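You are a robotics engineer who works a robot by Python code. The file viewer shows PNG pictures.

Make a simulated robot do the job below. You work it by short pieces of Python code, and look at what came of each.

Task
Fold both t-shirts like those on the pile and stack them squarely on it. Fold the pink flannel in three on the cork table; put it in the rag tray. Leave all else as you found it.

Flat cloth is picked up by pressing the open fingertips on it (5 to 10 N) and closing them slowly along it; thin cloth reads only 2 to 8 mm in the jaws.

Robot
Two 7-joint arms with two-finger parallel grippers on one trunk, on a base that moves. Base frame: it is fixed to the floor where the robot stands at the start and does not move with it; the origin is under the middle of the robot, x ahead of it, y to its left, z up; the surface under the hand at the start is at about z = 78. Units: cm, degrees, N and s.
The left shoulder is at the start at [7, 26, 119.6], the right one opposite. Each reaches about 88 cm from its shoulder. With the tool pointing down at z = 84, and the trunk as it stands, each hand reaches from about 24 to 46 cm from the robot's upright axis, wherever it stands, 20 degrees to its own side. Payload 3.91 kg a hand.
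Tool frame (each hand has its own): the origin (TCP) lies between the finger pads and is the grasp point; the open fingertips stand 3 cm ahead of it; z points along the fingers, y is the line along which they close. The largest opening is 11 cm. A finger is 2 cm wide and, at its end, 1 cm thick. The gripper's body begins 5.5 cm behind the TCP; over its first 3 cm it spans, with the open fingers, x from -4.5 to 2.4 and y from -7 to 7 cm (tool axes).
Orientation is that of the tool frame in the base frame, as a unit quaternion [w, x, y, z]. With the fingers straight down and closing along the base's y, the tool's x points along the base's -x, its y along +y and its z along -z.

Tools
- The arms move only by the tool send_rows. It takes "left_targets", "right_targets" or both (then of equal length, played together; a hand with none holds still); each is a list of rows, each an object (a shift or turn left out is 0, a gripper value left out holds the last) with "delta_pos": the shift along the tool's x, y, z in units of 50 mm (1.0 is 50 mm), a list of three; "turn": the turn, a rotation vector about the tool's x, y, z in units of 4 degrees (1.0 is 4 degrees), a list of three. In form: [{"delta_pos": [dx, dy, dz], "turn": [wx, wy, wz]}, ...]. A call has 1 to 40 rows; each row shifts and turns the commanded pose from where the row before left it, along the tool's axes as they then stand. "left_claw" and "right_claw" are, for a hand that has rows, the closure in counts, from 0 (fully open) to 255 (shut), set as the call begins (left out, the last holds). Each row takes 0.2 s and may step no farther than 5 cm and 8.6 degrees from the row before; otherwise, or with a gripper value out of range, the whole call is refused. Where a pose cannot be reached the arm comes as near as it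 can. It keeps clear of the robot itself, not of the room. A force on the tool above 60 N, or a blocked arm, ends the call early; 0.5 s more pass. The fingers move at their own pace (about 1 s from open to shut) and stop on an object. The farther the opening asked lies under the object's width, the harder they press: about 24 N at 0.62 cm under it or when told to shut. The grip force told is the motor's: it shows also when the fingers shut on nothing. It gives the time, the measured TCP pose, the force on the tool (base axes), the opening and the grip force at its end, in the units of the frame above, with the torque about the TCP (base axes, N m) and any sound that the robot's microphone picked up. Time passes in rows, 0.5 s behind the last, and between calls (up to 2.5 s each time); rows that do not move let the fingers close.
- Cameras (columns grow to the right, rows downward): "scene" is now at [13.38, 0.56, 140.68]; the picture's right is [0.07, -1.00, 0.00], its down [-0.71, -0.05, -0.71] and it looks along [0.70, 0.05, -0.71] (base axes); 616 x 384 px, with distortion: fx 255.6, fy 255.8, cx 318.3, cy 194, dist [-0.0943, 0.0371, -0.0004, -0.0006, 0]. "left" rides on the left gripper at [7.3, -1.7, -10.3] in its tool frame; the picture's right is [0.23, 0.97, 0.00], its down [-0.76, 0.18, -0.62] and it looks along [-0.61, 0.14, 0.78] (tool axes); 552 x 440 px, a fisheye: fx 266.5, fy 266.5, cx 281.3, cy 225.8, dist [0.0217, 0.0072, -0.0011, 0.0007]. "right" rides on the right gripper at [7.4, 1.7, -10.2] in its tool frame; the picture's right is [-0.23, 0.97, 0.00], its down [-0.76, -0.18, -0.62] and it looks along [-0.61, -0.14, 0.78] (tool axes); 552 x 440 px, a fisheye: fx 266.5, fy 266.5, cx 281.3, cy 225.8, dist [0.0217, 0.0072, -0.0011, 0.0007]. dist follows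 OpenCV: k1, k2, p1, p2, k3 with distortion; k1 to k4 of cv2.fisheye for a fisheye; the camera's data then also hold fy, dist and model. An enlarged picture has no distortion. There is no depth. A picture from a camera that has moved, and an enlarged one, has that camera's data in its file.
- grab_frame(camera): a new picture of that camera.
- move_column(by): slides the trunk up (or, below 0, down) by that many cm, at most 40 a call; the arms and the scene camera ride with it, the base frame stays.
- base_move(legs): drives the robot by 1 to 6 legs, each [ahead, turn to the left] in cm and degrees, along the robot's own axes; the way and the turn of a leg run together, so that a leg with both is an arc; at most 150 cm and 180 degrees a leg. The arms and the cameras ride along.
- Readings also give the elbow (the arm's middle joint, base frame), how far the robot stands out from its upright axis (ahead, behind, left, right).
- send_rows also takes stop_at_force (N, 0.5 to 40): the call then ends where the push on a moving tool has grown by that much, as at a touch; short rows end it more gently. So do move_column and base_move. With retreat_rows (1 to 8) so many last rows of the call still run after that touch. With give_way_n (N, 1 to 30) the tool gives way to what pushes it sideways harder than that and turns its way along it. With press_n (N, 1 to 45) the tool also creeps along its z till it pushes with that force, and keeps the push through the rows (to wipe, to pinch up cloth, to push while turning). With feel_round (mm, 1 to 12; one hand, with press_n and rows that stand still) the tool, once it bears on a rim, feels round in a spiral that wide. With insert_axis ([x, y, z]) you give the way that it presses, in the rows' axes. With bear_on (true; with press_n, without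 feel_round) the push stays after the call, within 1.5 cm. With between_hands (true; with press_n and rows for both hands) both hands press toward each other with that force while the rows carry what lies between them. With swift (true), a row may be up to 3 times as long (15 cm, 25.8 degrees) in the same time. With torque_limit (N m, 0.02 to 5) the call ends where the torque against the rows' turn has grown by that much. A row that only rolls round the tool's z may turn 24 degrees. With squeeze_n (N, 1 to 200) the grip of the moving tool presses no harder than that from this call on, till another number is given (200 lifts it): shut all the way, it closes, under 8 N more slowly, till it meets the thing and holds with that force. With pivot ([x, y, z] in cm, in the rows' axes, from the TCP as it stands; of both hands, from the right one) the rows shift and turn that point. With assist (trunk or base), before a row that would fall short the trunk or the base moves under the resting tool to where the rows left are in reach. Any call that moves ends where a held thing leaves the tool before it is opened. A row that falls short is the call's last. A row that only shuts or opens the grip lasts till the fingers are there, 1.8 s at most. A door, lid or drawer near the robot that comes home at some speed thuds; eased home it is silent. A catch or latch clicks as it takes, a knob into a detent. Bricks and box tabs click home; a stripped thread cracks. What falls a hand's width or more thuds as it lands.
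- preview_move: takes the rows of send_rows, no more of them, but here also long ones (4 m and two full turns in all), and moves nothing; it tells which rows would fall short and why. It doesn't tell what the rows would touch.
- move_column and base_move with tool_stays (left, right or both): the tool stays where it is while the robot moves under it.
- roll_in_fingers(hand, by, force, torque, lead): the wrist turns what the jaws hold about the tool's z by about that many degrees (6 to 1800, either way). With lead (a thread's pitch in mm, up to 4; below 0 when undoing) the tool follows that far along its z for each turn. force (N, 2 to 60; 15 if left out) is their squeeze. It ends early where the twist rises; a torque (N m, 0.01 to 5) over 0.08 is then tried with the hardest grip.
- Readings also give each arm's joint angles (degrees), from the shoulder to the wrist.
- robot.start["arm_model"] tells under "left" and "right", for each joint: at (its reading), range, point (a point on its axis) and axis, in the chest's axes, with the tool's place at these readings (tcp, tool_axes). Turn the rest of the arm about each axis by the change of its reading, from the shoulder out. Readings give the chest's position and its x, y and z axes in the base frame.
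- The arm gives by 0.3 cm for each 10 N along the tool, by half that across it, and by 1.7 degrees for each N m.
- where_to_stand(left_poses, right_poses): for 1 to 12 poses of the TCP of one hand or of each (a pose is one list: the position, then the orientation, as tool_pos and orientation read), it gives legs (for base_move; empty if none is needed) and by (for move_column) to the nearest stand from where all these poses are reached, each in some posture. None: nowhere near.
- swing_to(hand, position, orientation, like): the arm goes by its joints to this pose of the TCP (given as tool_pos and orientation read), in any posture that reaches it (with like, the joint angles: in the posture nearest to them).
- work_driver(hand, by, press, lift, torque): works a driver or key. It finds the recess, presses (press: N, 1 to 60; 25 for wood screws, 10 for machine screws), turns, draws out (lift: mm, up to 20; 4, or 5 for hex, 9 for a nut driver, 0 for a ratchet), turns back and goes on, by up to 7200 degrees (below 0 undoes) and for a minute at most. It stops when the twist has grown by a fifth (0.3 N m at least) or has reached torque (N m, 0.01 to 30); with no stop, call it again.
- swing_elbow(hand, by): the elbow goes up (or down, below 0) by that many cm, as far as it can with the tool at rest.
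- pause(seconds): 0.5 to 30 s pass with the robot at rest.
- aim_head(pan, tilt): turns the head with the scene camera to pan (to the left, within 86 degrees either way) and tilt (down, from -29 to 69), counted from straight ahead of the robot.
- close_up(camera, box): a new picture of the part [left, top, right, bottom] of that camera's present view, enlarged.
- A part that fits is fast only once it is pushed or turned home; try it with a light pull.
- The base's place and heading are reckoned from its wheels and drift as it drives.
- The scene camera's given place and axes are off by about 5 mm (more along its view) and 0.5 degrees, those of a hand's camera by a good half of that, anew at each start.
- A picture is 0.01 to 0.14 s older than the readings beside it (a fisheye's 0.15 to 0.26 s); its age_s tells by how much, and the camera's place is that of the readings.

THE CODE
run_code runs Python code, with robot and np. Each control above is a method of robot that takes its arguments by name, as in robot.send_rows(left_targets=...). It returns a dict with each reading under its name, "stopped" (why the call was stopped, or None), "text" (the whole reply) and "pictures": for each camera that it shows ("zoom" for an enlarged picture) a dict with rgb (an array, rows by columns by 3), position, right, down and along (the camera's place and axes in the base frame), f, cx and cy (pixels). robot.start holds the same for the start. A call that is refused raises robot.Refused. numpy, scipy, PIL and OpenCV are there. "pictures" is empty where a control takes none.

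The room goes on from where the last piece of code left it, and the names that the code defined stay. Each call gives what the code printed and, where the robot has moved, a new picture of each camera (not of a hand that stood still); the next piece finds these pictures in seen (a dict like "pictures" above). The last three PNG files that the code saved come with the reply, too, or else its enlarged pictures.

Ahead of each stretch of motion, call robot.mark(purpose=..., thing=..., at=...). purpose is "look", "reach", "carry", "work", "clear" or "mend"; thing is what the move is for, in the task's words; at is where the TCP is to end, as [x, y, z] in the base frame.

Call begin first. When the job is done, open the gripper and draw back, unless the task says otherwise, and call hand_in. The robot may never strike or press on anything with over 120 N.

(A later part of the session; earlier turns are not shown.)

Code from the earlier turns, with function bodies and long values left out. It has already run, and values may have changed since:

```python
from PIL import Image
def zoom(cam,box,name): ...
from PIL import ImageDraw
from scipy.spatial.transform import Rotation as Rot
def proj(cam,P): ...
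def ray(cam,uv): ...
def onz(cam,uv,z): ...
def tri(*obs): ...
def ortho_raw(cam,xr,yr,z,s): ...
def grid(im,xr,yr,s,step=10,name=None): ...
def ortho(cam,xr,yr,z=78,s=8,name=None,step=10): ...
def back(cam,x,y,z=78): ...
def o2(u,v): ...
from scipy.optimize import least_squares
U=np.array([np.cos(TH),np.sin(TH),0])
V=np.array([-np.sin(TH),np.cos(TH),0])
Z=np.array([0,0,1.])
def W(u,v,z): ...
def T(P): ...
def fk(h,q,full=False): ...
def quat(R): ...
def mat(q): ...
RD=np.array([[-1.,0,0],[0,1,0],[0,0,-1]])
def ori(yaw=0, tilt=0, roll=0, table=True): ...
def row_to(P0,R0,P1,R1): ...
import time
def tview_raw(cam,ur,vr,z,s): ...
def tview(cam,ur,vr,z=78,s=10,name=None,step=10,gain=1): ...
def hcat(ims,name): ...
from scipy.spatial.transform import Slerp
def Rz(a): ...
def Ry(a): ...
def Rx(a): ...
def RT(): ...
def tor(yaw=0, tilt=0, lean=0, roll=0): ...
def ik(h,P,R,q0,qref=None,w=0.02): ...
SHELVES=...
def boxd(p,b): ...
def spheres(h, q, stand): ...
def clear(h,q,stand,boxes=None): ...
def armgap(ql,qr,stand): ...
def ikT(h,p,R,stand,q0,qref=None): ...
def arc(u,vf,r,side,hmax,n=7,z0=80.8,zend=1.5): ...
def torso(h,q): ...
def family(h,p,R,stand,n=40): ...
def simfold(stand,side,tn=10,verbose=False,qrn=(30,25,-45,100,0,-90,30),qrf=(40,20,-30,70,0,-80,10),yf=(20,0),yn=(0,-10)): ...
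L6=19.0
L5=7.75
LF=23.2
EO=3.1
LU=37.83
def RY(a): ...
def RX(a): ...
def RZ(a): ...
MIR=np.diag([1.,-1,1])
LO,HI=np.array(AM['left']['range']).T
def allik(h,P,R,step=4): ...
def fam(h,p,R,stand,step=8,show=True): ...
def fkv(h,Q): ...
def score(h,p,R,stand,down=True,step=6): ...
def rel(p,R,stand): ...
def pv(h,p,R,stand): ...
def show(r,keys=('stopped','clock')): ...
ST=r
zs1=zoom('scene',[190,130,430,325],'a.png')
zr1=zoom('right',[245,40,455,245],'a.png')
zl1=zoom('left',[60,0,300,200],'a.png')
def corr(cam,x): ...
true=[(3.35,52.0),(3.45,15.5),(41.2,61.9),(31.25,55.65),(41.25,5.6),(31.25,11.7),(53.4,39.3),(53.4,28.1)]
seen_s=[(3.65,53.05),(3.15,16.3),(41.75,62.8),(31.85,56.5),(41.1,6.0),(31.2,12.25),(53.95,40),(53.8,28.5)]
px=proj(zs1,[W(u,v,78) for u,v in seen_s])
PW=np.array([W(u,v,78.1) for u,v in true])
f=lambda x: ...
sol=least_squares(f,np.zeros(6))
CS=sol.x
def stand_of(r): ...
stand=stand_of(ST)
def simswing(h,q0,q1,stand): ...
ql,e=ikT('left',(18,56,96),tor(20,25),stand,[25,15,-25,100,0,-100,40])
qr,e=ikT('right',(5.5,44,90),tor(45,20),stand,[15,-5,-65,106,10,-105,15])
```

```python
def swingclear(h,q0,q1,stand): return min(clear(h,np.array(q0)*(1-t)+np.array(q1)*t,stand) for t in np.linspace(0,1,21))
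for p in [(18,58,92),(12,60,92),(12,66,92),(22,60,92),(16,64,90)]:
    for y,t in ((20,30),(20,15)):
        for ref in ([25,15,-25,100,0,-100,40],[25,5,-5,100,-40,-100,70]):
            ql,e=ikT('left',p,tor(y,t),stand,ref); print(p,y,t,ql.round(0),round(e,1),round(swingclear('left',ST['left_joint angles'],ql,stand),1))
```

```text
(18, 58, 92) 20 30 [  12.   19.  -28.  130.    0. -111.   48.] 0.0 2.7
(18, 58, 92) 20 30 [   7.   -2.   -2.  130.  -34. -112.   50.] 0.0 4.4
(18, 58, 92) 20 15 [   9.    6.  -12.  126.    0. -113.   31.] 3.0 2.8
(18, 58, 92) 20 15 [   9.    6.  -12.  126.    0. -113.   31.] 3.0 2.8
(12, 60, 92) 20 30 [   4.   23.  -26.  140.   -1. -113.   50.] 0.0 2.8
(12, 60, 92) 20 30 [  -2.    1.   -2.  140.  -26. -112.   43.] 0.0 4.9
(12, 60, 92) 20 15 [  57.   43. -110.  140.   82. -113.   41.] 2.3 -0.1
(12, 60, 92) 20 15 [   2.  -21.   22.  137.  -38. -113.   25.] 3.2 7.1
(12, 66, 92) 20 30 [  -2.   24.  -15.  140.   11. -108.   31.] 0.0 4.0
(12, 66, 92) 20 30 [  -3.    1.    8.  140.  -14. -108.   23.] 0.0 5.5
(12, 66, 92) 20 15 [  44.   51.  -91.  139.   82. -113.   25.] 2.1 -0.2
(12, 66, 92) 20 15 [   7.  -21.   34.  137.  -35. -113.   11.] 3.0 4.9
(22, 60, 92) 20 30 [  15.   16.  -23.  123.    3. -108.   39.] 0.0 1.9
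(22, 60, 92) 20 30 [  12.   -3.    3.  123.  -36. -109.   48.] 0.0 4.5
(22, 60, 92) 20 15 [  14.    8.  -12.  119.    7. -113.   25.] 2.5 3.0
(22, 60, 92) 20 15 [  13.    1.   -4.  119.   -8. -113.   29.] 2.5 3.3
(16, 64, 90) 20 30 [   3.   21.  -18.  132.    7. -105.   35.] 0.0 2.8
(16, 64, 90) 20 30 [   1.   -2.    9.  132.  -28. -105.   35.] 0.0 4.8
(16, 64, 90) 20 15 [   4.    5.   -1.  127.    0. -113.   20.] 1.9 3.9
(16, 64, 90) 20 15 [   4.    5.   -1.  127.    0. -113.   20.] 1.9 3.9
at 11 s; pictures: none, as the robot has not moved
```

```python
qt,e=ikT('left',(18,58,92),tor(20,30),stand,[8,3,-8,130,-25,-112,50])
for p in [(14,64,126),(12,62,118),(12,60,110)]:
    qv,e=ikT('left',p,tor(5,0),stand,ST['left_joint angles']); print(p,qv.round(0),round(e,1),round(swingclear('left',qv,qt,stand),1))
def cur(h): return T(ST[h+'_tool_pos']),RT().T@mat(ST[h+'_orientation'])
def rows_for(p0,R0,wps):
    out=[]
    for p,R in wps:
        p=np.array(p,float); out.append(row_to(p0,R0,p,R)); p0,R0=p,R
    return out
print(robot.preview_move(left_targets=rows_for(*cur('left'),[((12,62,118),tor(5,0))]))['text'])
```

```text
(14, 64, 126) [ 154.   35. -131.  119.  -69.   44.  167.] 0.0 9.8
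(12, 62, 118) [ 131.   43. -107.  126.  -82.   34.  170.] 2.3 9.6
(12, 60, 110) [ 114.   44. -101.  127.  -82.   22.  170.] 3.8 10.1
left hand would fall short: row 1 (row 1: joint 7 at its end (1 is at the shoulder); short by 3.8 cm and 1.0 degrees; the last pose is in reach with the trunk moved by -10.0 cm; with assist the robot looks for a place from which the rows are in reach)
at 11 s; pictures: scene
```

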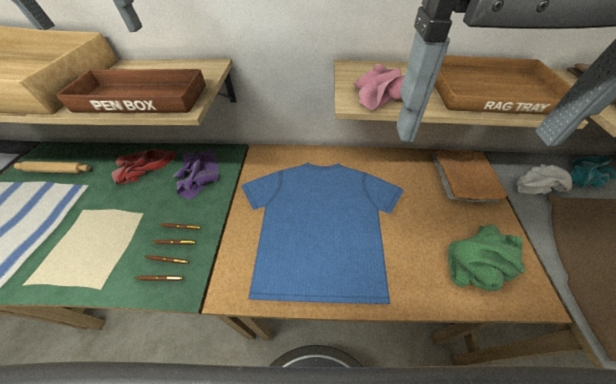

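```python
from scipy.interpolate import PchipInterpolator
LOG=[]
def upd(r):
    global ST
    if 'left_tool_pos' in r: ST=r; LOG.append({k:v for k,v in r.items() if k!='pictures'})
    return r
def claw(gap): return int(round(np.clip(255*(1-gap/11.0),0,255)))
def sample(left=None,right=None,v=3.0,w=6.0,n=None,ease=True,start=None):
    hs={h:[(start or {}).get(h) or cur(h)]+[(np.array(p,float),R) for p,R in x] for h,x in (('left',left),('right',right)) if x}
    m=len(next(iter(hs.values()))); d=np.zeros(m-1)
    for x in hs.values():
        assert len(x)==m
        for i in range(m-1): d[i]=max(d[i],np.linalg.norm(x[i+1][0]-x[i][0])/v,np.degrees(Rot.from_matrix(x[i][1].T@x[i+1][1]).magnitude())/w,0.05)
    t=np.r_[0,np.cumsum(d)]
    N=n or int(np.ceil(t[-1]))+(1 if ease and t[-1]>2 else 0)
    while True:
        ws=np.ones(N)
        if ease and N>3: ws[0]=0.5; ws[-1]=0.4
        ts=np.minimum(np.cumsum(ws)/ws.sum()*t[-1],t[-1]); out={}; ok=True
        for h,x in hs.items():
            P=PchipInterpolator(t,np.array([a[0] for a in x]))(ts); Rs=Slerp(t,Rot.from_matrix([a[1] for a in x]))(ts).as_matrix()
            out[h]=(x[0],list(zip(P,Rs)))
            for rw in rows_for(*x[0],out[h][1]):
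                if np.linalg.norm(rw['delta_pos'])>0.98 or np.linalg.norm(rw['turn'])>2.1: ok=False
        if ok: return out
        N+=1
def torows(s): return {h+'_targets':rows_for(*x[0],x[1]) for h,x in s.items()}
def prev(left=None,right=None,**k):
    rw=torows(sample(left,right,**k)); n=len(next(iter(rw.values())))
    if n>40: rw=torows(sample(left,right,**{**k,'v':4.8,'w':8}))
    t=robot.preview_move(**rw)['text']; print(n,'rows:',t); return t.startswith('every')
def brief(r=None):
    r=r or ST; stand=stand_of(r); print('t',r['clock'],'stopped:',r['stopped'],'stand',np.round(stand,1))
    for h in ('left','right'):
        q=r[h+'_joint angles']
        print(' ',h,T(r[h+'_tool_pos']),'F',r[h+'_contact_force'],'gap',r[h+'_finger_gap'],'gf',r[h+'_gripper_force'],'q',np.round(q).astype(int).tolist(),'shelf',round(clear(h,q,stand),1))
def go(left=None,right=None,lg=None,rg=None,v=3.0,w=6.0,n=None,ease=True,hold=0,quiet=False,**kw):
    rw=torows(sample(left,right,v,w,n,ease))
    for k in rw: rw[k]+=[{} for _ in range(hold)]
    N=len(next(iter(rw.values())))
    if lg is not None: kw['left_claw']=claw(lg)
    if rg is not None: kw['right_claw']=claw(rg)
    for i in range(0,N,40):
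        r=upd(robot.send_rows(**{k:x[i:i+40] for k,x in rw.items()},**kw))
        if r['stopped']: break
    if not quiet or r['stopped']: brief(r)
    return r
def mark(purpose,thing,p): robot.mark(purpose=purpose,thing=thing,at=[float(a) for a in W(*p)])
def swing(h,p,R,like):
    r=upd(robot.swing_to(hand=h,position=[float(a) for a in W(*p)],orientation=quat(RT()@R),like=[float(a) for a in like])); brief(r); return r
mark('reach','blue t-shirt, left sleeve',(37,58,81))
go(left=[((14,64,127),tor(3,0))],lg=4.5,v=4)
swing('left',(18,58,92),tor(20,30),qt);
```

```text
t 12.7 stopped: None stand [-27.4  34.1   1.3 126.1]
  left [ 14.    63.99 127.02] F [0.1, 0.1, 0.2] gap 4.46 gf 0.1 q [153, 36, -127, 117, -74, 45, 163] shelf 19.6
  right [  1.71  21.56 135.88] F [-0.2, 0.1, -0.2] gap 11.01 gf 0.0 q [148, 24, -80, 122, -84, 62, -163] shelf 40.7
t 19.7 stopped: None stand [-27.4  34.1   1.3 126.1]
  left [17.98 58.06 91.97] F [-0.1, -0.5, 0.4] gap 4.46 gf 0.2 q [7, 4, -9, 130, -24, -111, 50] shelf 17.6
  right [  1.68  21.57 135.89] F [0.0, 0.1, -0.1] gap 11.01 gf 0.1 q [148, 24, -81, 122, -83, 62, -163] shelf 40.8
at 20 s; pictures: scene, left
```

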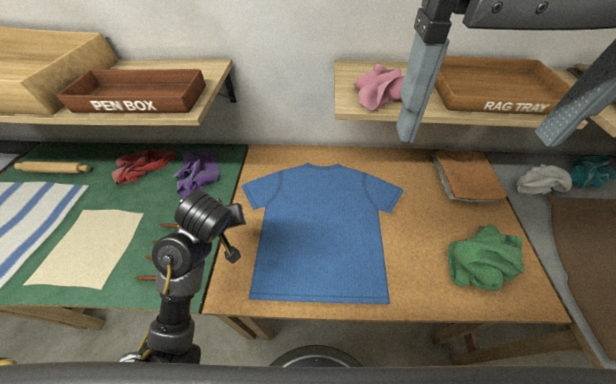

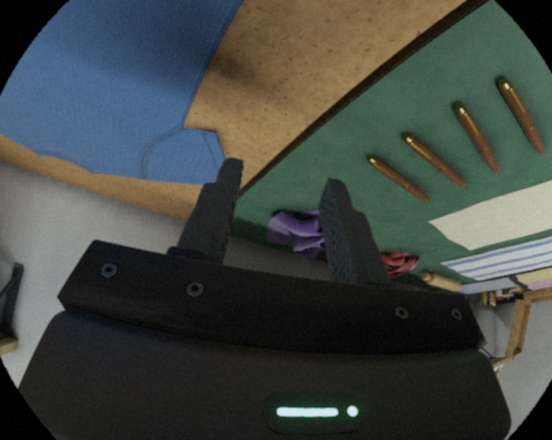

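```python
stand=stand_of(ST)
qr,e=ikT('right',(6,41,89),tor(30,15),stand,[20,0,-70,108,25,-108,10]); print(qr,e,torso('right',qr))
mark('reach','blue t-shirt, left hem corner',(5.5,50.5,81))
swing('right',(6,41,89),tor(30,15),qr)
for y,t in ((0,0),(15,5),(25,10),(35,15),(45,20)):
    print(y,t,end=' '); prev(right=[((5.2,50.5,85),tor(y,t)),((5.2,50.5,81),tor(y,t)),((5.4,48,85),tor(y*.6,t,5)),((5.6,43,87),tor(y*.2,t,15)),((5.6,36,82.5),tor(-y*.4,t,35))])
```

```text
[  12.1    -5.5   -56.95  117.32   -0.05 -113.     28.96] 0.9873715600295194 -1.24063625557935
t 22.4 stopped: None stand [-27.4  34.1   1.3 126.4]
  left [18.02 58.04 91.97] F [0.0, -0.2, 0.0] gap 4.46 gf 0.0 q [7, 4, -9, 130, -24, -111, 50] shelf 17.6
  right [ 6.05 41.06 88.99] F [0.2, 0.2, 0.2] gap 11.01 gf 0.1 q [89, -16, -115, 114, -70, -25, -170] shelf 17.9
0 0 15 rows: right hand would fall short: row 4, 5, 6, 7, 13, 14, 15 (row 4: the arm would meet the other arm; short by 0.6 cm and 2.0 degrees; another posture of the arm reaches the last pose; with assist the robot looks for a place from which the rows are in reach)
15 5 13 rows: right hand would fall short: row 3, 4, 5, 12 (row 3: joint 2, 7 at its end (1 is at the shoulder); short by 1.6 cm and 3.0 degrees; another posture of the arm reaches the last pose; with assist the robot looks for a place from which the rows are in reach)
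25 10 15 rows: right hand would fall short: row 3, 4, 5, 14, 15 (row 3: joint 2, 7 at its end (1 is at the shoulder); short by 2.6 cm and 2.0 degrees; another posture of the arm reaches the last pose; with assist the robot looks for a place from which the rows are in reach)
35 15 16 rows: right hand would fall short: row 2, 3, 4, 5 (row 2: joint 2, 7 at its end (1 is at the shoulder); short by 1.1 cm and 1.0 degrees; another posture of the arm reaches the last pose; with assist the robot looks for a place from which the rows are in reach)
45 20 18 rows: right hand would fall short: row 2, 3, 4, 5, 16, 17, 18 (row 2: joint 2, 7 at its end (1 is at the shoulder); short by 2.1 cm and 3.0 degrees; another posture of the arm reaches the last pose; with assist the robot looks for a place from which the rows are in reach)
at 22 s; pictures: scene, right
```

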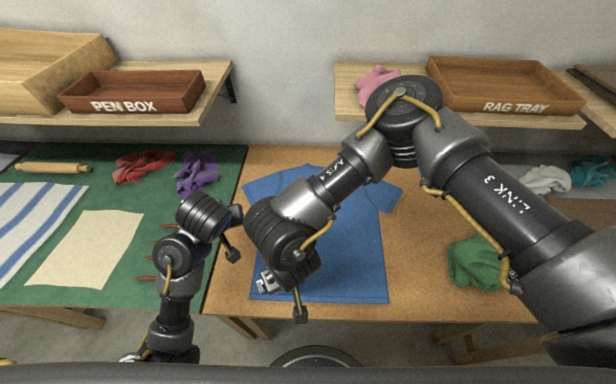

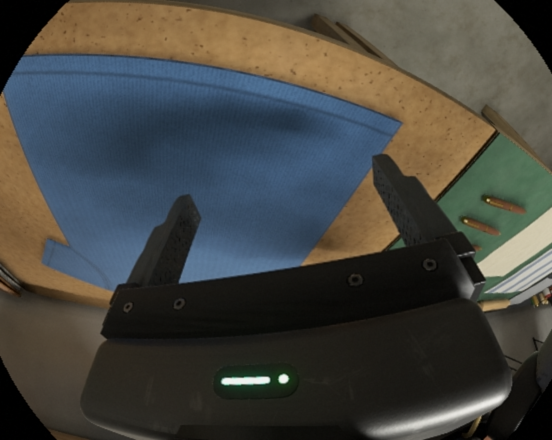

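```python
TB=((-15,14),(-17.5,17.5),(-22,10)); TC=((-15,8),(-12,12),(-80,0))
def allik(h,P,R,step=4):
    P=np.array(P,float)
    if h=='right': P=MIR@P; R=MIR@R@MIR
    Sh=np.array([6.98,26.01,0]); G=R@RD.T; W6=P+G@[0,0,L6]
    if np.linalg.norm(W6-Sh)>69.3: return np.zeros((0,7))
    q7=np.radians(np.linspace(-172,172,int(344/step)+1)); q6=np.radians(np.linspace(-115,115,int(230/step)+1))
    s0=G.T@(Sh-W6)
    def sv(a7,a6):
        x=np.cos(a7)*s0[0]-np.sin(a7)*s0[1]; y=np.sin(a7)*s0[0]+np.cos(a7)*s0[1]
        return np.stack([np.cos(a6)*x-np.sin(a6)*s0[2],y,np.sin(a6)*x+np.cos(a6)*s0[2]-L5],-1)
    A7,A6=np.meshgrid(q7,q6,indexing='ij'); s=sv(A7,A6); rho=np.hypot(s[...,1],s[...,2]); out=[]
    for sg in (1,-1):
        F=np.hypot(s[...,0]-EO,sg*rho-LF)-np.hypot(LU,EO)
        i,j=np.where(F[:,:-1]*F[:,1:]<0); a7=q7[i]; a6=q6[j]+(q6[1]-q6[0])*F[i,j]/(F[i,j]-F[i,j+1])
        i,j=np.where(F[:-1]*F[1:]<0); a6=np.r_[a6,q6[j]]; a7=np.r_[a7,q7[i]+(q7[1]-q7[0])*F[i,j]/(F[i,j]-F[i+1,j])]
        if len(a7)==0: continue
        s1=sv(a7,a6); G5=G@RZ(-a7)@RY(a6); a5=np.arctan2(sg*s1[:,1],sg*s1[:,2]); r1=sg*np.hypot(s1[:,1],s1[:,2])
        a4=np.arctan2(s1[:,0]-EO,r1-LF)-np.arctan2(-EO,LU); e=Rot.from_matrix(G5@RX(-a5)@RY(a4)).as_euler('YXZ')
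        for alt in (0,1):
            a1,a2,a3=-e[:,0],e[:,1],e[:,2]
            if alt: a1,a2,a3=a1+np.pi,np.pi-a2,a3+np.pi
            q=np.degrees(np.stack([a1,a2,a3,a4,a5,a6,a7],1)); q=(q+180)%360-180
            out.append(q[((q>=LO)&(q<=HI)).all(1)])
    return np.concatenate(out) if out else np.zeros((0,7))
SEG=[(0,1,5,t) for t in (.3,.45,.6,.8,1)]+[(1,2,4.5,t) for t in (.25,.5,.75,1)]+[(2,3,4.5,t) for t in (.5,1)]+[(3,4,4.5,t) for t in (.2,.4)]
def scores(h,p,R,stand,down=True,step=3):
    M=Rz(stand[2]); Q=allik(h,M.T@(np.array(p,float)-[stand[0],stand[1],stand[3]]),M.T@R,step)
    if down: Q=Q[(np.abs(Q[:,6])<125)&(Q[:,0]<85)]
    if len(Q)==0: return np.zeros(0),Q
    pts=fkv(h,Q); C=np.stack([pts[:,a]+(pts[:,b]-pts[:,a])*t for a,b,r,t in SEG],1); rr=np.array([s[2] for s in SEG])
    tor_=(np.minimum(boxd(C,TB),boxd(C,TC))-rr).min(1)
    Ct=C@M.T+[stand[0],stand[1],stand[3]]
    sh=np.min([(boxd(Ct,b)-rr).min(1) for b in SHELVES],0)
    mg=np.minimum(Q-LO,HI-Q); mg[:,3]=np.minimum(Q[:,3]-15,144-Q[:,3])
    return np.minimum(np.minimum(mg.min(1),4*tor_),4*sh),Q
def score(h,p,R,stand,down=True,step=3):
    m,Q=scores(h,p,R,stand,down,step)
    return (-20,None) if len(m)==0 else (m.max(),Q[m.argmax()])
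def best(h,p,ors,st): 
    v=[score(h,p,tor(*o),st)[0] for o in ors]; i=int(np.argmax(v)); return v[i],ors[i]
res=[]
t0=time.time()
for u in (-24,-27.4,-31):
 for z in (120,126,132):
  for near,far,hds in (('left','right',(10,16,22,28)),('right','left',(-4,1,6))):
   for hd in hds:
    st=(u,34.1,hd,z)
    no=[(y,t) for y in (-25,0,25) for t in (10,25,40)]
    b=[best(near,(5.2,50.3,81),[o for o in no if o[0]>=0],st),best(near,(5.2,43,86),no,st),best(near,(5.2,36,82),no,st),
       best(far,(40.6,60,80.5),[(32,t) for t in (30,42,52)],st),best(far,(40.6,27,82),[(y,t) for y in (-25,0) for t in (35,50)],st)]
    res.append((min(x[0] for x in b),st,near,[(round(x[0]),x[1]) for x in b]))
res.sort(key=lambda x:-x[0]); print(time.time()-t0)
for x in res[:10]: print(round(x[0],1),*x[1:])
```

```text
5.43220591545105
16.9 (-24, 34.1, 28, 132) left [(24, (0, 40)), (25, (-25, 40)), (17, (-25, 40)), (18, (32, 52)), (43, (0, 50))]
16.1 (-24, 34.1, 28, 126) left [(23, (0, 40)), (18, (-25, 40)), (16, (-25, 40)), (22, (32, 52)), (40, (0, 50))]
15.4 (-27.4, 34.1, 28, 132) left [(24, (0, 40)), (23, (-25, 40)), (15, (-25, 40)), (16, (32, 52)), (44, (0, 50))]
15.1 (-24, 34.1, 22, 126) left [(21, (0, 25)), (15, (-25, 40)), (16, (-25, 40)), (15, (32, 52)), (41, (0, 50))]
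15.1 (-27.4, 34.1, 28, 126) left [(24, (0, 40)), (18, (-25, 40)), (15, (-25, 40)), (21, (32, 52)), (44, (0, 50))]
14.0 (-27.4, 34.1, 22, 126) left [(24, (0, 40)), (18, (-25, 40)), (18, (-25, 40)), (14, (32, 52)), (42, (0, 50))]
12.8 (-31, 34.1, 28, 126) left [(24, (0, 40)), (17, (-25, 40)), (13, (-25, 40)), (20, (32, 52)), (46, (0, 50))]
12.3 (-31, 34.1, 28, 132) left [(23, (0, 40)), (20, (-25, 40)), (13, (-25, 40)), (12, (32, 52)), (43, (0, 50))]
11.6 (-31, 34.1, 22, 120) left [(21, (0, 40)), (16, (-25, 40)), (12, (-25, 40)), (16, (32, 52)), (42, (0, 50))]
11.0 (-31, 34.1, 22, 126) left [(27, (0, 40)), (20, (-25, 40)), (16, (-25, 40)), (11, (32, 52)), (41, (0, 50))]
at 22 s; pictures: none, as the robot has not moved
```

```python
st=(-27.4,34.1,25,126.4)
def torso(h,q):
    pts=fkv(h,np.array([q],float)); C=np.stack([pts[:,a]+(pts[:,b]-pts[:,a])*t for a,b,r,t in SEG],1); rr=np.array([s[2] for s in SEG])
    return float((np.minimum(boxd(C,TB),boxd(C,TC))-rr).min())
for p in [(20,45,91),(25,50,90),(30,54,88)]:
    m,q=score('right',p,tor(32,48),st); q,e=ikT('right',p,tor(32,48),st,q,[35,5,-35,95,0,-90,15])
    print(p,m,q.round(0),e,swingclear('right',ST['right_joint angles'],q,st))
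p=(25,50,90); qr,e=ikT('right',p,tor(32,48),st,[35,5,-35,95,0,-90,15])
simswing('right',ST['right_joint angles'],qr,st)
print([round(armgap(ST['left_joint angles'],np.array(ST['right_joint angles'])*(1-t)+qr*t,st),1) for t in np.linspace(0,1,11)])
```

```text
(20, 45, 91) 19.67260257423868 [ 40.  30. -76. 125. -10. -89.  83.] 0.000652702691699405 8.605771127338329
(25, 50, 90) 28.909599609152693 [ 35.  22. -71. 111.  24. -81.  43.] 0.00014825832483075034 10.252629902648735
(30, 54, 88) 27.030889619247347 [ 28.  10. -52.  97.  22. -71.  26.] 7.074557029630427e-05 8.879945410700643
0.0 [ 0. 54. 91.] elbow [ 16.  41. 124.] clear 18.6 torso 0.8
0.1 [-4. 57. 91.] elbow [ 18.  39. 121.] clear 15.3 torso 1.4
0.2 [-6. 60. 93.] elbow [ 19.  37. 118.] clear 12.6 torso 2.0
0.3 [-6. 63. 95.] elbow [ 19.  34. 115.] clear 10.8 torso 2.5
0.4 [-4. 65. 98.] elbow [ 20.  32. 112.] clear 10.3 torso 3.1
0.5 [-1. 66. 99.] elbow [ 20.  29. 108.] clear 10.5 torso 3.6
0.6 [  4.  66. 100.] elbow [ 19.  26. 106.] clear 11.6 torso 4.2
0.7 [10. 64. 99.] elbow [ 18.  23. 103.] clear 13.2 torso 4.8
0.8 [15. 61. 97.] elbow [ 17.  19. 101.] clear 15.0 torso 5.4
0.9 [20. 55. 95.] elbow [16. 16. 99.] clear 15.2 torso 6.1
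1.0 [24. 49. 91.] elbow [14. 12. 97.] clear 18.5 torso 6.9
[np.float64(3.9), np.float64(0.7), np.float64(-0.6), np.float64(0.1), np.float64(-3.3), np.float64(-1.0), np.float64(-2.3), np.float64(1.2), np.float64(5.3), np.float64(8.4), np.float64(14.3)]
at 22 s; pictures: none, as the robot has not moved
```

```python
for p in [(25,50,90),(25,40,90),(22,32,90),(30,45,88)]:
  for ref in ([35,5,-35,95,0,-90,15],[35,5,-35,95,-45,-90,80],[35,5,-35,95,45,-90,-20]):
    q,e=ikT('right',p,tor(32,48),st,ref)
    g=min(armgap(ST['left_joint angles'],np.array(ST['right_joint angles'])*(1-t)+q*t,st) for t in np.linspace(0,1,21))
    print(p,q.round(0),round(e,1),round(swingclear('right',ST['right_joint angles'],q,st),1),round(g,1),round(torso('right',q),1))
```

```text
(25, 50, 90) [ 35.  22. -71. 111.  24. -81.  43.] 0.0 10.3 -3.3 6.9
(25, 50, 90) [ 40.  23. -64. 111. -33. -81.  95.] 0.0 9.4 -0.4 7.1
(25, 50, 90) [ 22.   5. -56. 108.  72. -74. -23.] 0.0 10.6 -6.6 3.7
(25, 40, 90) [ 21.  32. -59. 124.  25. -78.  34.] 0.0 10.1 -1.0 8.9
(25, 40, 90) [ 32.  37. -59. 124. -31. -78.  91.] 0.0 8.5 1.9 9.7
(25, 40, 90) [ 10.  15. -45. 123.  59. -75. -20.] 0.0 13.0 -3.3 5.9
(22, 32, 90) [ -4.  29. -28. 134.   9. -74.  26.] 0.0 12.1 0.1 8.6
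(22, 32, 90) [ -7.  10.   1. 135. -46. -74.  48.] 0.0 14.2 -1.4 5.6
(22, 32, 90) [  8.  38. -55. 135.  47. -74.  10.] 0.0 10.6 1.3 9.8
(30, 45, 88) [ 16.  16. -38. 110.  13. -71.  22.] 0.0 10.7 -4.9 6.0
(30, 45, 88) [ 35.  31. -60. 109. -16. -71.  75.] 0.0 9.0 -0.2 8.6
(30, 45, 88) [  9.   0. -24. 109.  28. -69. -12.] 0.0 8.0 -4.8 2.9
at 22 s; pictures: none, as the robot has not moved
```

```python
mark('reach','blue t-shirt, left sleeve',(40.6,60,81))
upd(robot.base_move(legs=[[0,23.7]])); upd(robot.aim_head(pan=-20,tilt=52)); brief()
st=stand_of(ST)
q,e=ikT('right',(25,40,90),tor(32,48),st,[32,37,-59,124,-25,-78,85]); print(q,e)
if e<0.05: swing('right',(25,40,90),tor(32,48),q)
```

```text
t 25.3 stopped: None stand [-27.4  34.1  24.4 126.4]
  left [ 4.96 74.   91.94] F [-0.1, -0.1, 0.2] gap 4.46 gf 0.1 q [7, 4, -9, 130, -24, -111, 50] shelf 25.2
  right [ 0.56 53.64 88.98] F [0.0, 0.6, 0.3] gap 11.01 gf 0.0 q [89, -16, -115, 114, -70, -25, -170] shelf 18.4
[ 30.32  36.2  -57.47 123.57 -25.89 -77.72  84.89] 0.003166973573654449
t 30.8 stopped: None stand [-27.4  34.1  24.4 126.3]
  left [ 4.96 73.99 91.93] F [0.0, -0.2, 0.3] gap 4.46 gf 0.1 q [7, 4, -9, 130, -24, -111, 50] shelf 25.2
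  right [25.01 40.   89.98] F [0.6, -0.3, 0.1] gap 11.01 gf 0.0 q [30, 36, -58, 124, -23, -78, 82] shelf 15.6
at 31 s; pictures: scene, right, left
```

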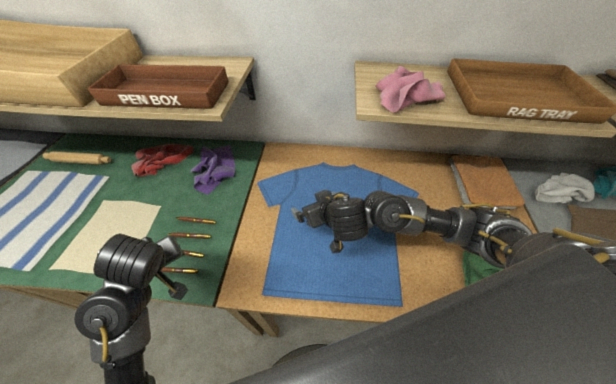

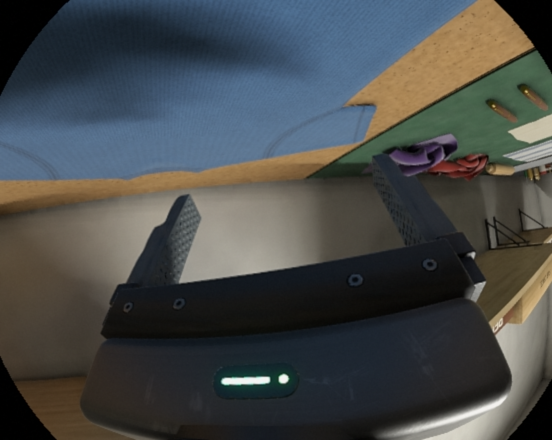

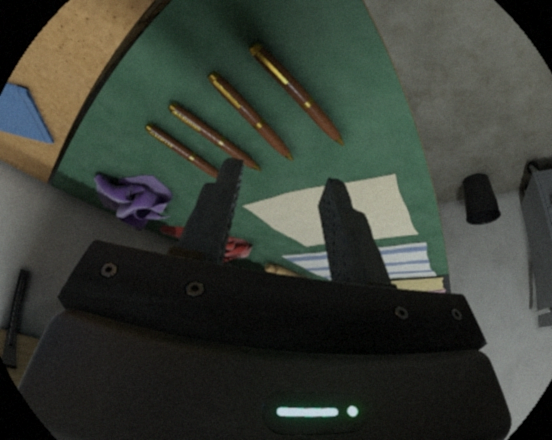

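```python
def sview(ur=(-5,68),vr=(-2,70),z=78,s=12,name='a.png',step=10,gain=1,ret=False):
    c=corr(robot.grab_frame(camera='scene')['pictures']['scene'],CS)
    us=np.linspace(*ur,5); vs=np.linspace(*vr,5)
    uv=proj(c,[W(a,b,z) for a in us for b in vs]); lo=np.maximum(uv.min(0)-4,0); hi=np.minimum(uv.max(0)+4,[616,384])
    p=corr(robot.close_up(camera='scene',box=[int(lo[0]),int(lo[1]),int(hi[0]),int(hi[1])])['pictures']['zoom'],CS)
    I=tview(p,ur,vr,z,s,name,step,gain)
    return (I,p) if ret else None
sview()
tview(seen['right'],(20,68),(10,70),78,12,'b.png')
def tipoff(R):
    # offset from TCP to the lowest corner of the fingertips (centre between the fingers)
    return R@np.array([np.sign(-R[2,0])*0.8 if abs(R[2,0])>0.05 else 0,0,3.0])
def at(u,v,h,R,z0=78.0): return (np.array([u,v,z0+h])-tipoff(R),R)
Rn=tor(0,30); Rf=tor(32,48)
def foldpath(side=1):
    L=[at(5.0,50.6,4,Rn),at(5.0,50.6,0,Rn),at(5.0,49,3.5,tor(-5,32)),at(5.0,43.1,7,tor(-15,36)),at(5.0,38,4,tor(-22,38)),at(5.0,35.8,1,tor(-25,38))]
    Rr=[at(41,60,4,Rf),at(41,60,0,Rf),at(41,56.5,7,tor(28,48)),at(41,43.1,12,tor(12,48)),at(41,32,7,tor(-5,46)),at(41,26.6,1,tor(-15,45))]
    return L,Rr
L,Rr=foldpath(); prev(L,Rr,v=4)
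```

```text
23 rows: every row is in reach
at 31 s; pictures: scene, a.png, b.png
```

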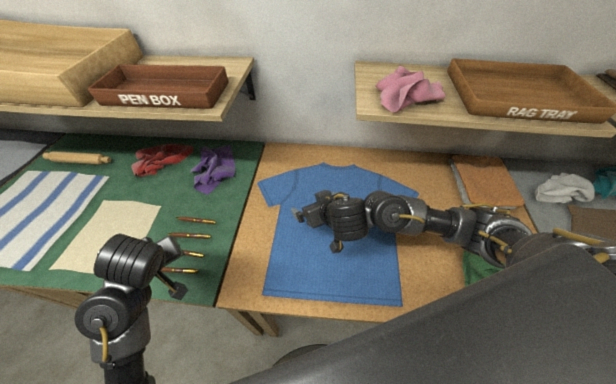

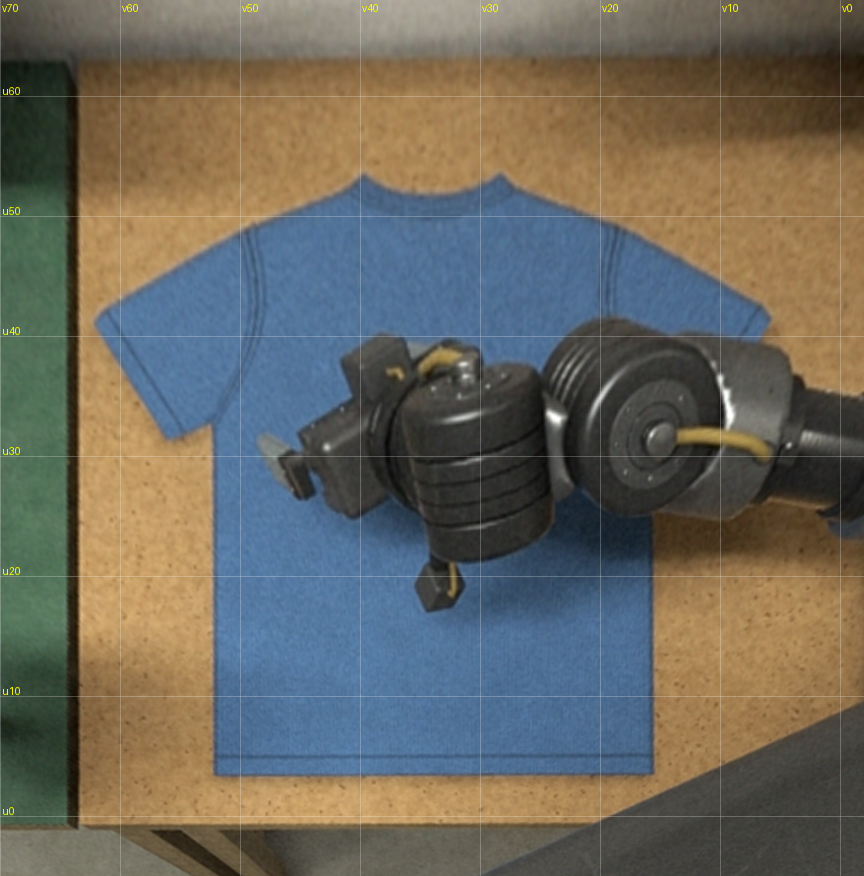

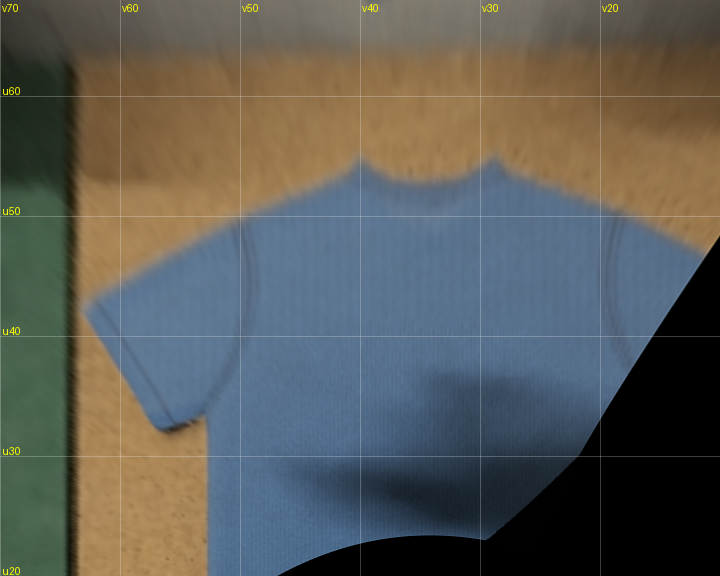

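```python
mark('reach','blue t-shirt, left hem corner and sleeve',(41,60,81))
go(left=[at(5.0,50.8,2.5,Rn)],right=[at(41,60.2,2.5,Rf)],lg=4,rg=4,v=3.5)
def hview(h,c,rad=8,z=78.3,s=30,gain=1.3):
    cam=robot.grab_frame(camera=h)['pictures'][h]
    I=tview(cam,(c[0]-rad,c[0]+rad),(c[1]-rad,c[1]+rad),z,s,None,2,gain); d=ImageDraw.Draw(I)
    p,R=cur(h); g=ST[h+'_finger_gap']; t=p+tipoff(R)
    for sg in (-1,1):
        a=t+R[:,1]*sg*g/2; ex=np.cross(R[:,1],Z); pts=[a+ex,a-ex,a-ex+R[:,1]*sg,a+ex+R[:,1]*sg,a+ex]
        d.line([((c[1]+rad-q[1])*s,(c[0]+rad-q[0])*s) for q in pts],fill=(255,0,0),width=2)
    return I
hcat([hview('left',(5,51)),hview('right',(41,60))],'a.png')
```

```text
t 33.2 stopped: None stand [-27.4  34.1  24.4 126.2]
  left [ 4.14 50.81 83.49] F [0.0, 0.2, 0.3] gap 3.97 gf 0.0 q [3, 7, -41, 123, -44, -93, 62] shelf 34.0
  right [39.5  59.29 83.15] F [0.4, -0.7, -0.2] gap 3.97 gf 0.1 q [50, 8, -69, 63, -12, -50, 74] shelf 11.8
at 33 s; pictures: scene, right, left, a.png
```

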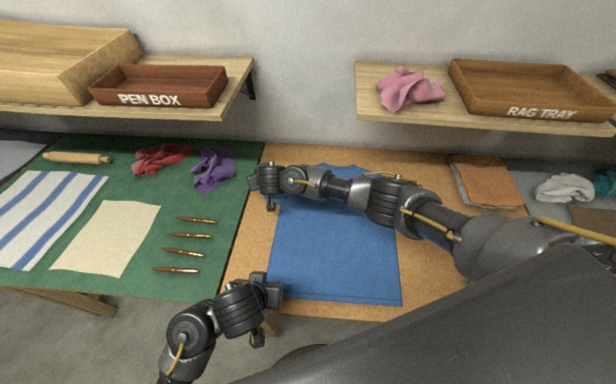

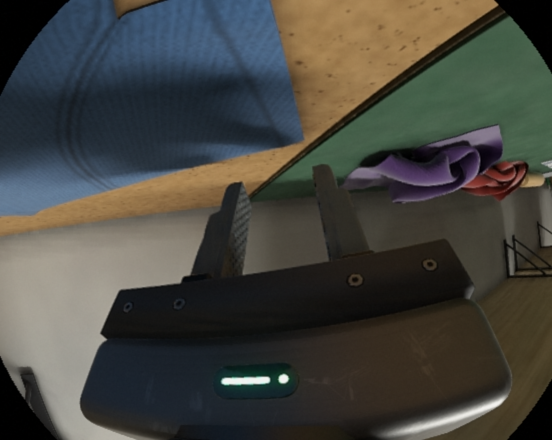

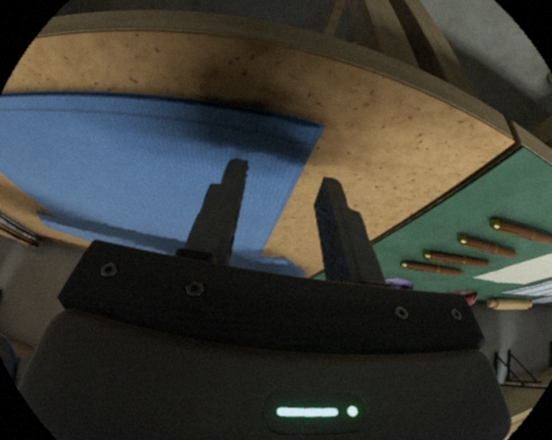

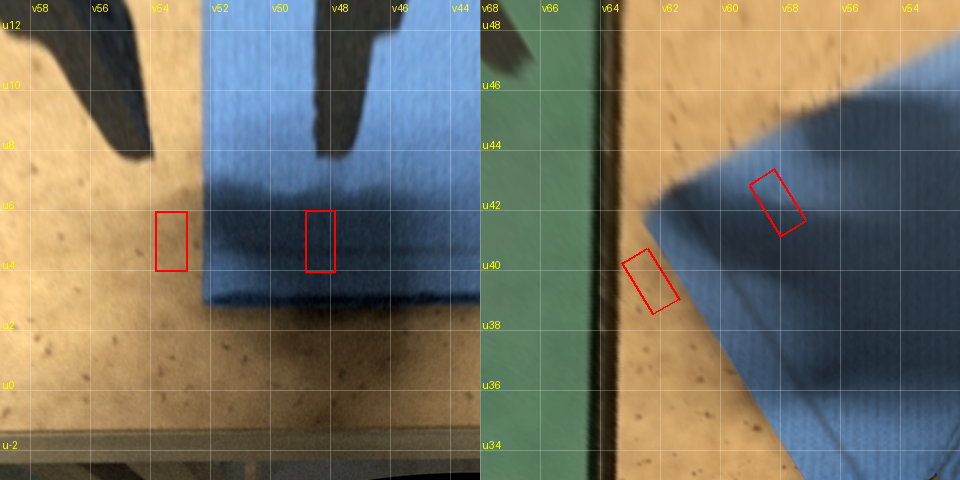

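```python
go(left=[at(4.6,50.8,0.7,Rn),at(4.6,50.8,0.2,Rn),at(4.6,50.8,-0.6,Rn)],right=[at(41,60.35,0.7,Rf),at(41,60.35,0.2,Rf),at(41,60.35,-0.6,Rf)],v=0.3,ease=False,stop_at_force=4)
def tip(h): p,R=cur(h); return p+tipoff(R)
print(tip('left'),tip('right')); print(ST['text'])
```

```text
t 35.8 stopped: stopped in row 11 (left hand): the force on the tool changed by as much as was asked; the commanded pose now lies on the row's line, as far along as the tool got stand [-27.5  34.1  24.4 126.2]
  left [ 3.76 50.77 81.35] F [0.0, 0.2, 1.4] gap 3.97 gf 0.2 q [8, 11, -48, 120, -45, -89, 71] shelf 35.5
  right [39.55 59.52 80.87] F [-0.2, 0.2, 1.4] gap 3.97 gf 0.0 q [50, 7, -71, 58, -8, -46, 72] shelf 13.1
[ 4.56 50.76 78.35] [41.   60.42 78.27]
clock: 35.8
left_tool_pos: [45.43, 44.48, 81.35]
left_orientation: [0.257, 0.071, 0.964, -0.021]
left_contact_force: [0.0, 0.2, 1.4]
left_torque: [-0.02, -0.05, 0.0]
left_finger_gap: 3.97
left_gripper_force: 0.2
left_joint angles: [7.5, 11.4, -47.6, 120.0, -44.7, -89.0, 71.1]
left_elbow: [17.0, 66.5, 89.2]
right_tool_pos: [82.13, 47.78, 80.87]
right_orientation: [0.399, -0.189, 0.893, 0.081]
right_contact_force: [-0.2, 0.2, 1.4]
right_torque: [-0.03, -0.03, 0.0]
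right_finger_gap: 3.97
right_gripper_force: 0.0
right_joint angles: [49.7, 6.8, -71.3, 57.9, -8.2, -46.3, 72.2]
right_elbow: [54.8, 16.1, 102.4]
left joints allow a turn about the tool's z of: [260.0, -160.0]
right joints allow a turn about the tool's z of: [120.0, -330.0]
trunk travel left (down, up): [-77.2, 16.8]
robot x, y, heading: [11.89, 32.44, 16.0]
stands out: [75.0, 28.0, 39.0, 36.0]
chest position: [12.06, 32.67, 126.19]
chest axes: [[0.9621, 0.2726, 0.0003], [-0.2726, 0.9621, -0.0001], [-0.0003, 0.0, 1.0]]
head pan, tilt: [-20.0, 51.9]
stopped in row 11 (left hand): the force on the tool changed by as much as was asked; the commanded pose now lies on the row's line, as far along as the tool got
at 36 s; pictures: scene, right, left
```

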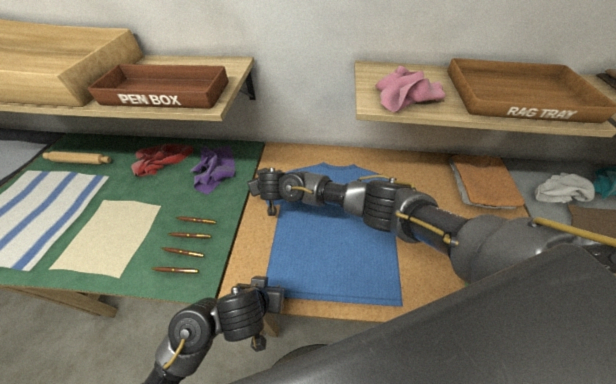

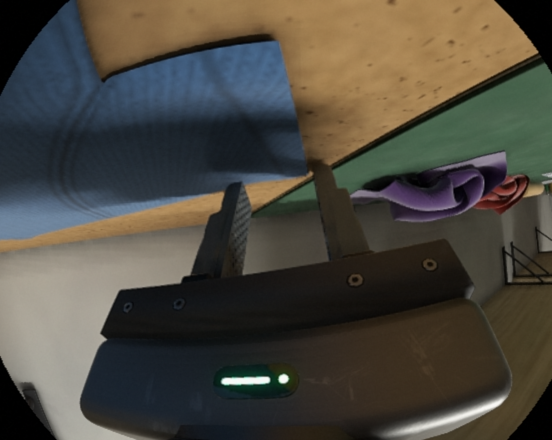

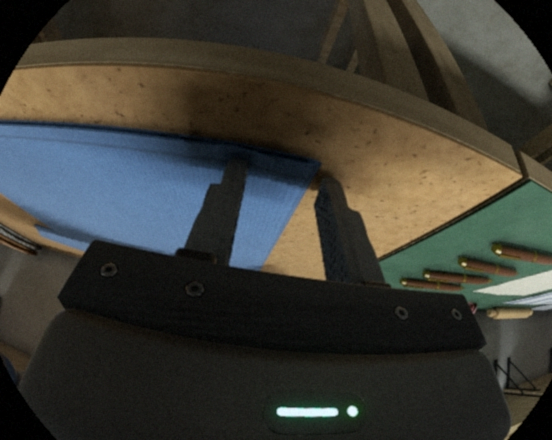

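```python
def sh(h,d): p,R=cur(h); return [(p+np.array(d,float),R)]
go(left=sh('left',(0,0,-0.2)),right=sh('right',(0,0,-0.2)),n=1,hold=2)
print(tip('left'),tip('right'))
```

```text
t 36.6 stopped: None stand [-27.5  34.1  24.4 126.2]
  left [ 3.76 50.77 81.3 ] F [0.2, 0.5, 5.1] gap 3.97 gf 0.1 q [8, 12, -48, 120, -45, -89, 72] shelf 35.6
  right [39.54 59.52 80.83] F [0.7, 0.4, 4.9] gap 3.97 gf 0.0 q [50, 7, -72, 58, -8, -46, 72] shelf 13.2
[ 4.57 50.76 78.3 ] [41.   60.42 78.24]
at 37 s; pictures: scene
```

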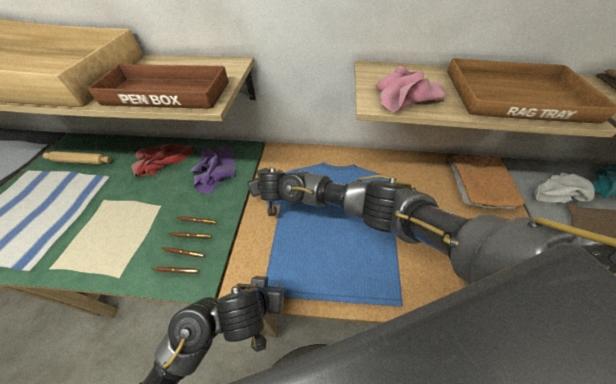

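```python
def rel_rows(h,d,n,pad=0):
    p,R=cur(h); return [{'delta_pos':[float(a) for a in R.T@np.array(d,float)/n/5]} for _ in range(n)]+[{} for _ in range(pad)]
mark('work','blue t-shirt, left side',(41,26.6,82))
dl=-cur('left')[1][:,1]*1.6+[0,0,-0.06]; dr=-cur('right')[1][:,1]*1.6+[0,0,-0.06]
upd(robot.send_rows(left_targets=rel_rows('left',dl,4,3),right_targets=rel_rows('right',dr,4,3),left_claw=255,right_claw=255,squeeze_n=30)); brief()
print(tip('left'),tip('right'))
def hz(h,box=(150,60,410,290)):
    return Image.fromarray(robot.close_up(camera=h,box=list(box))['pictures']['zoom']['rgb'])
def bright(I,g=1.6): return Image.fromarray(np.clip((np.asarray(I)/255.)**(1/g)*255,0,255).astype(np.uint8))
def hands(name='a.png'): hcat([bright(hz('left')),bright(hz('right'))],name)
hands()
```

```text
t 38.3 stopped: None stand [-27.5  34.1  24.4 126.2]
  left [ 3.69 49.39 81.3 ] F [1.6, 3.1, 9.0] gap 0.34 gf 23.6 q [10, 11, -53, 119, -45, -90, 76] shelf 35.8
  right [40.34 58.24 80.84] F [-1.5, 0.4, 4.7] gap 0.37 gf 24.5 q [49, 9, -70, 59, -8, -45, 72] shelf 12.8
[ 4.49 49.4  78.3 ] [41.78 59.16 78.25]
at 38 s; pictures: scene, right, left, a.png
```

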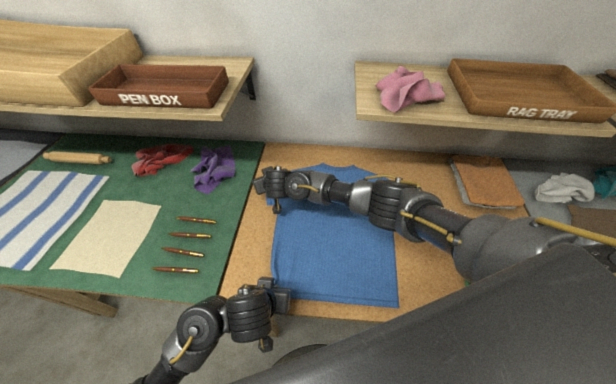

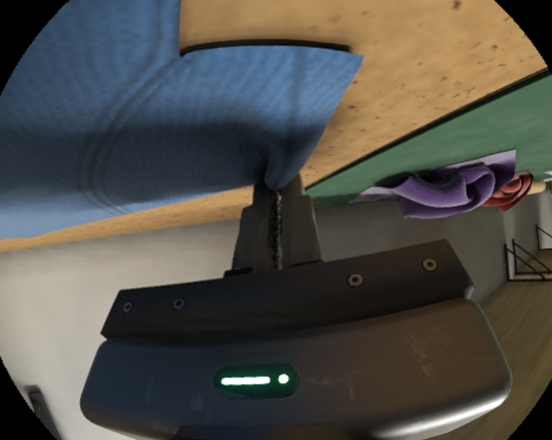

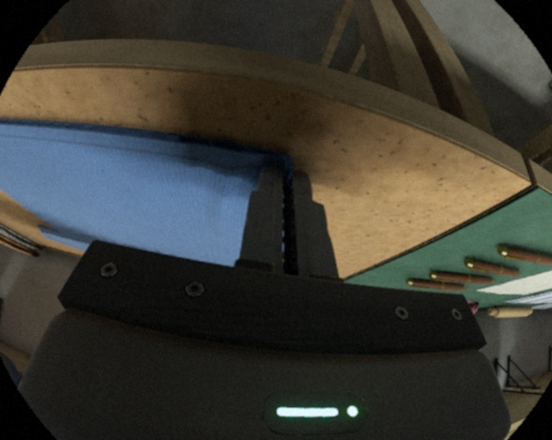

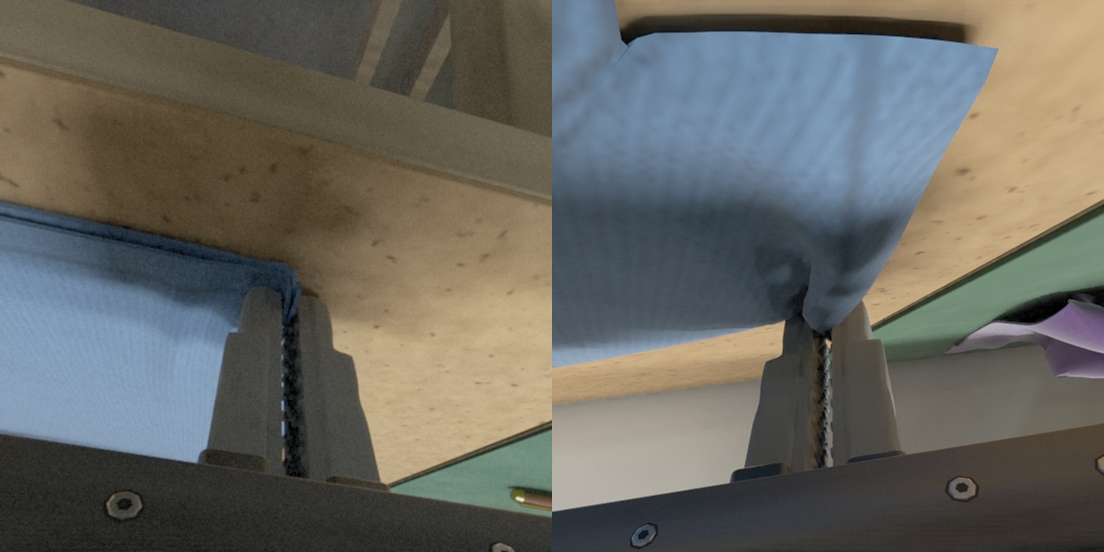

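```python
sview()
```

```text
at 38 s; pictures: a.png
```

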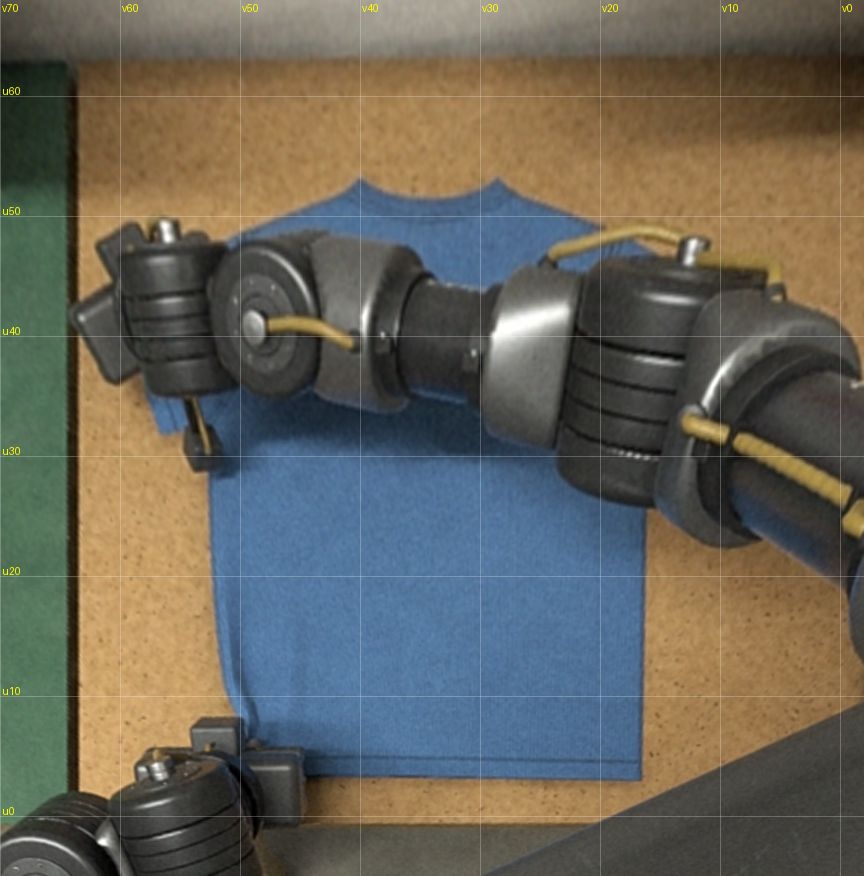

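```python
L=[at(4.5,48.6,3,tor(0,31)),at(4.4,44.6,6,tor(-5,34,5)),at(4.3,41,4,tor(-10,36,10)),at(4.3,39.3,1.6,tor(-12,36,12))]
Rr=[at(41.7,55.5,7,tor(28,48)),at(41.6,44,13,tor(10,48,4)),at(41.5,33.5,7.5,tor(-10,46,8)),at(41.5,29.0,2.0,tor(-22,45,10))]
if prev(L,Rr,v=2.5): go(L,Rr,v=2.5)
sview(); hands('b.png')
```

```text
17 rows: every row is in reach
t 42.1 stopped: None stand [-27.4  34.1  24.4 126.2]
  left [ 3.09 38.76 82.17] F [0.1, 0.2, 0.1] gap 0.34 gf 24.1 q [24, 0, -79, 111, -58, -100, 97] shelf 37.8
  right [39.81 28.99 82.53] F [0.1, 0.7, 0.5] gap 0.37 gf 23.9 q [33, 35, -58, 95, -4, -84, 106] shelf 12.8
at 42 s; pictures: scene, right, left, a.png, b.png
```

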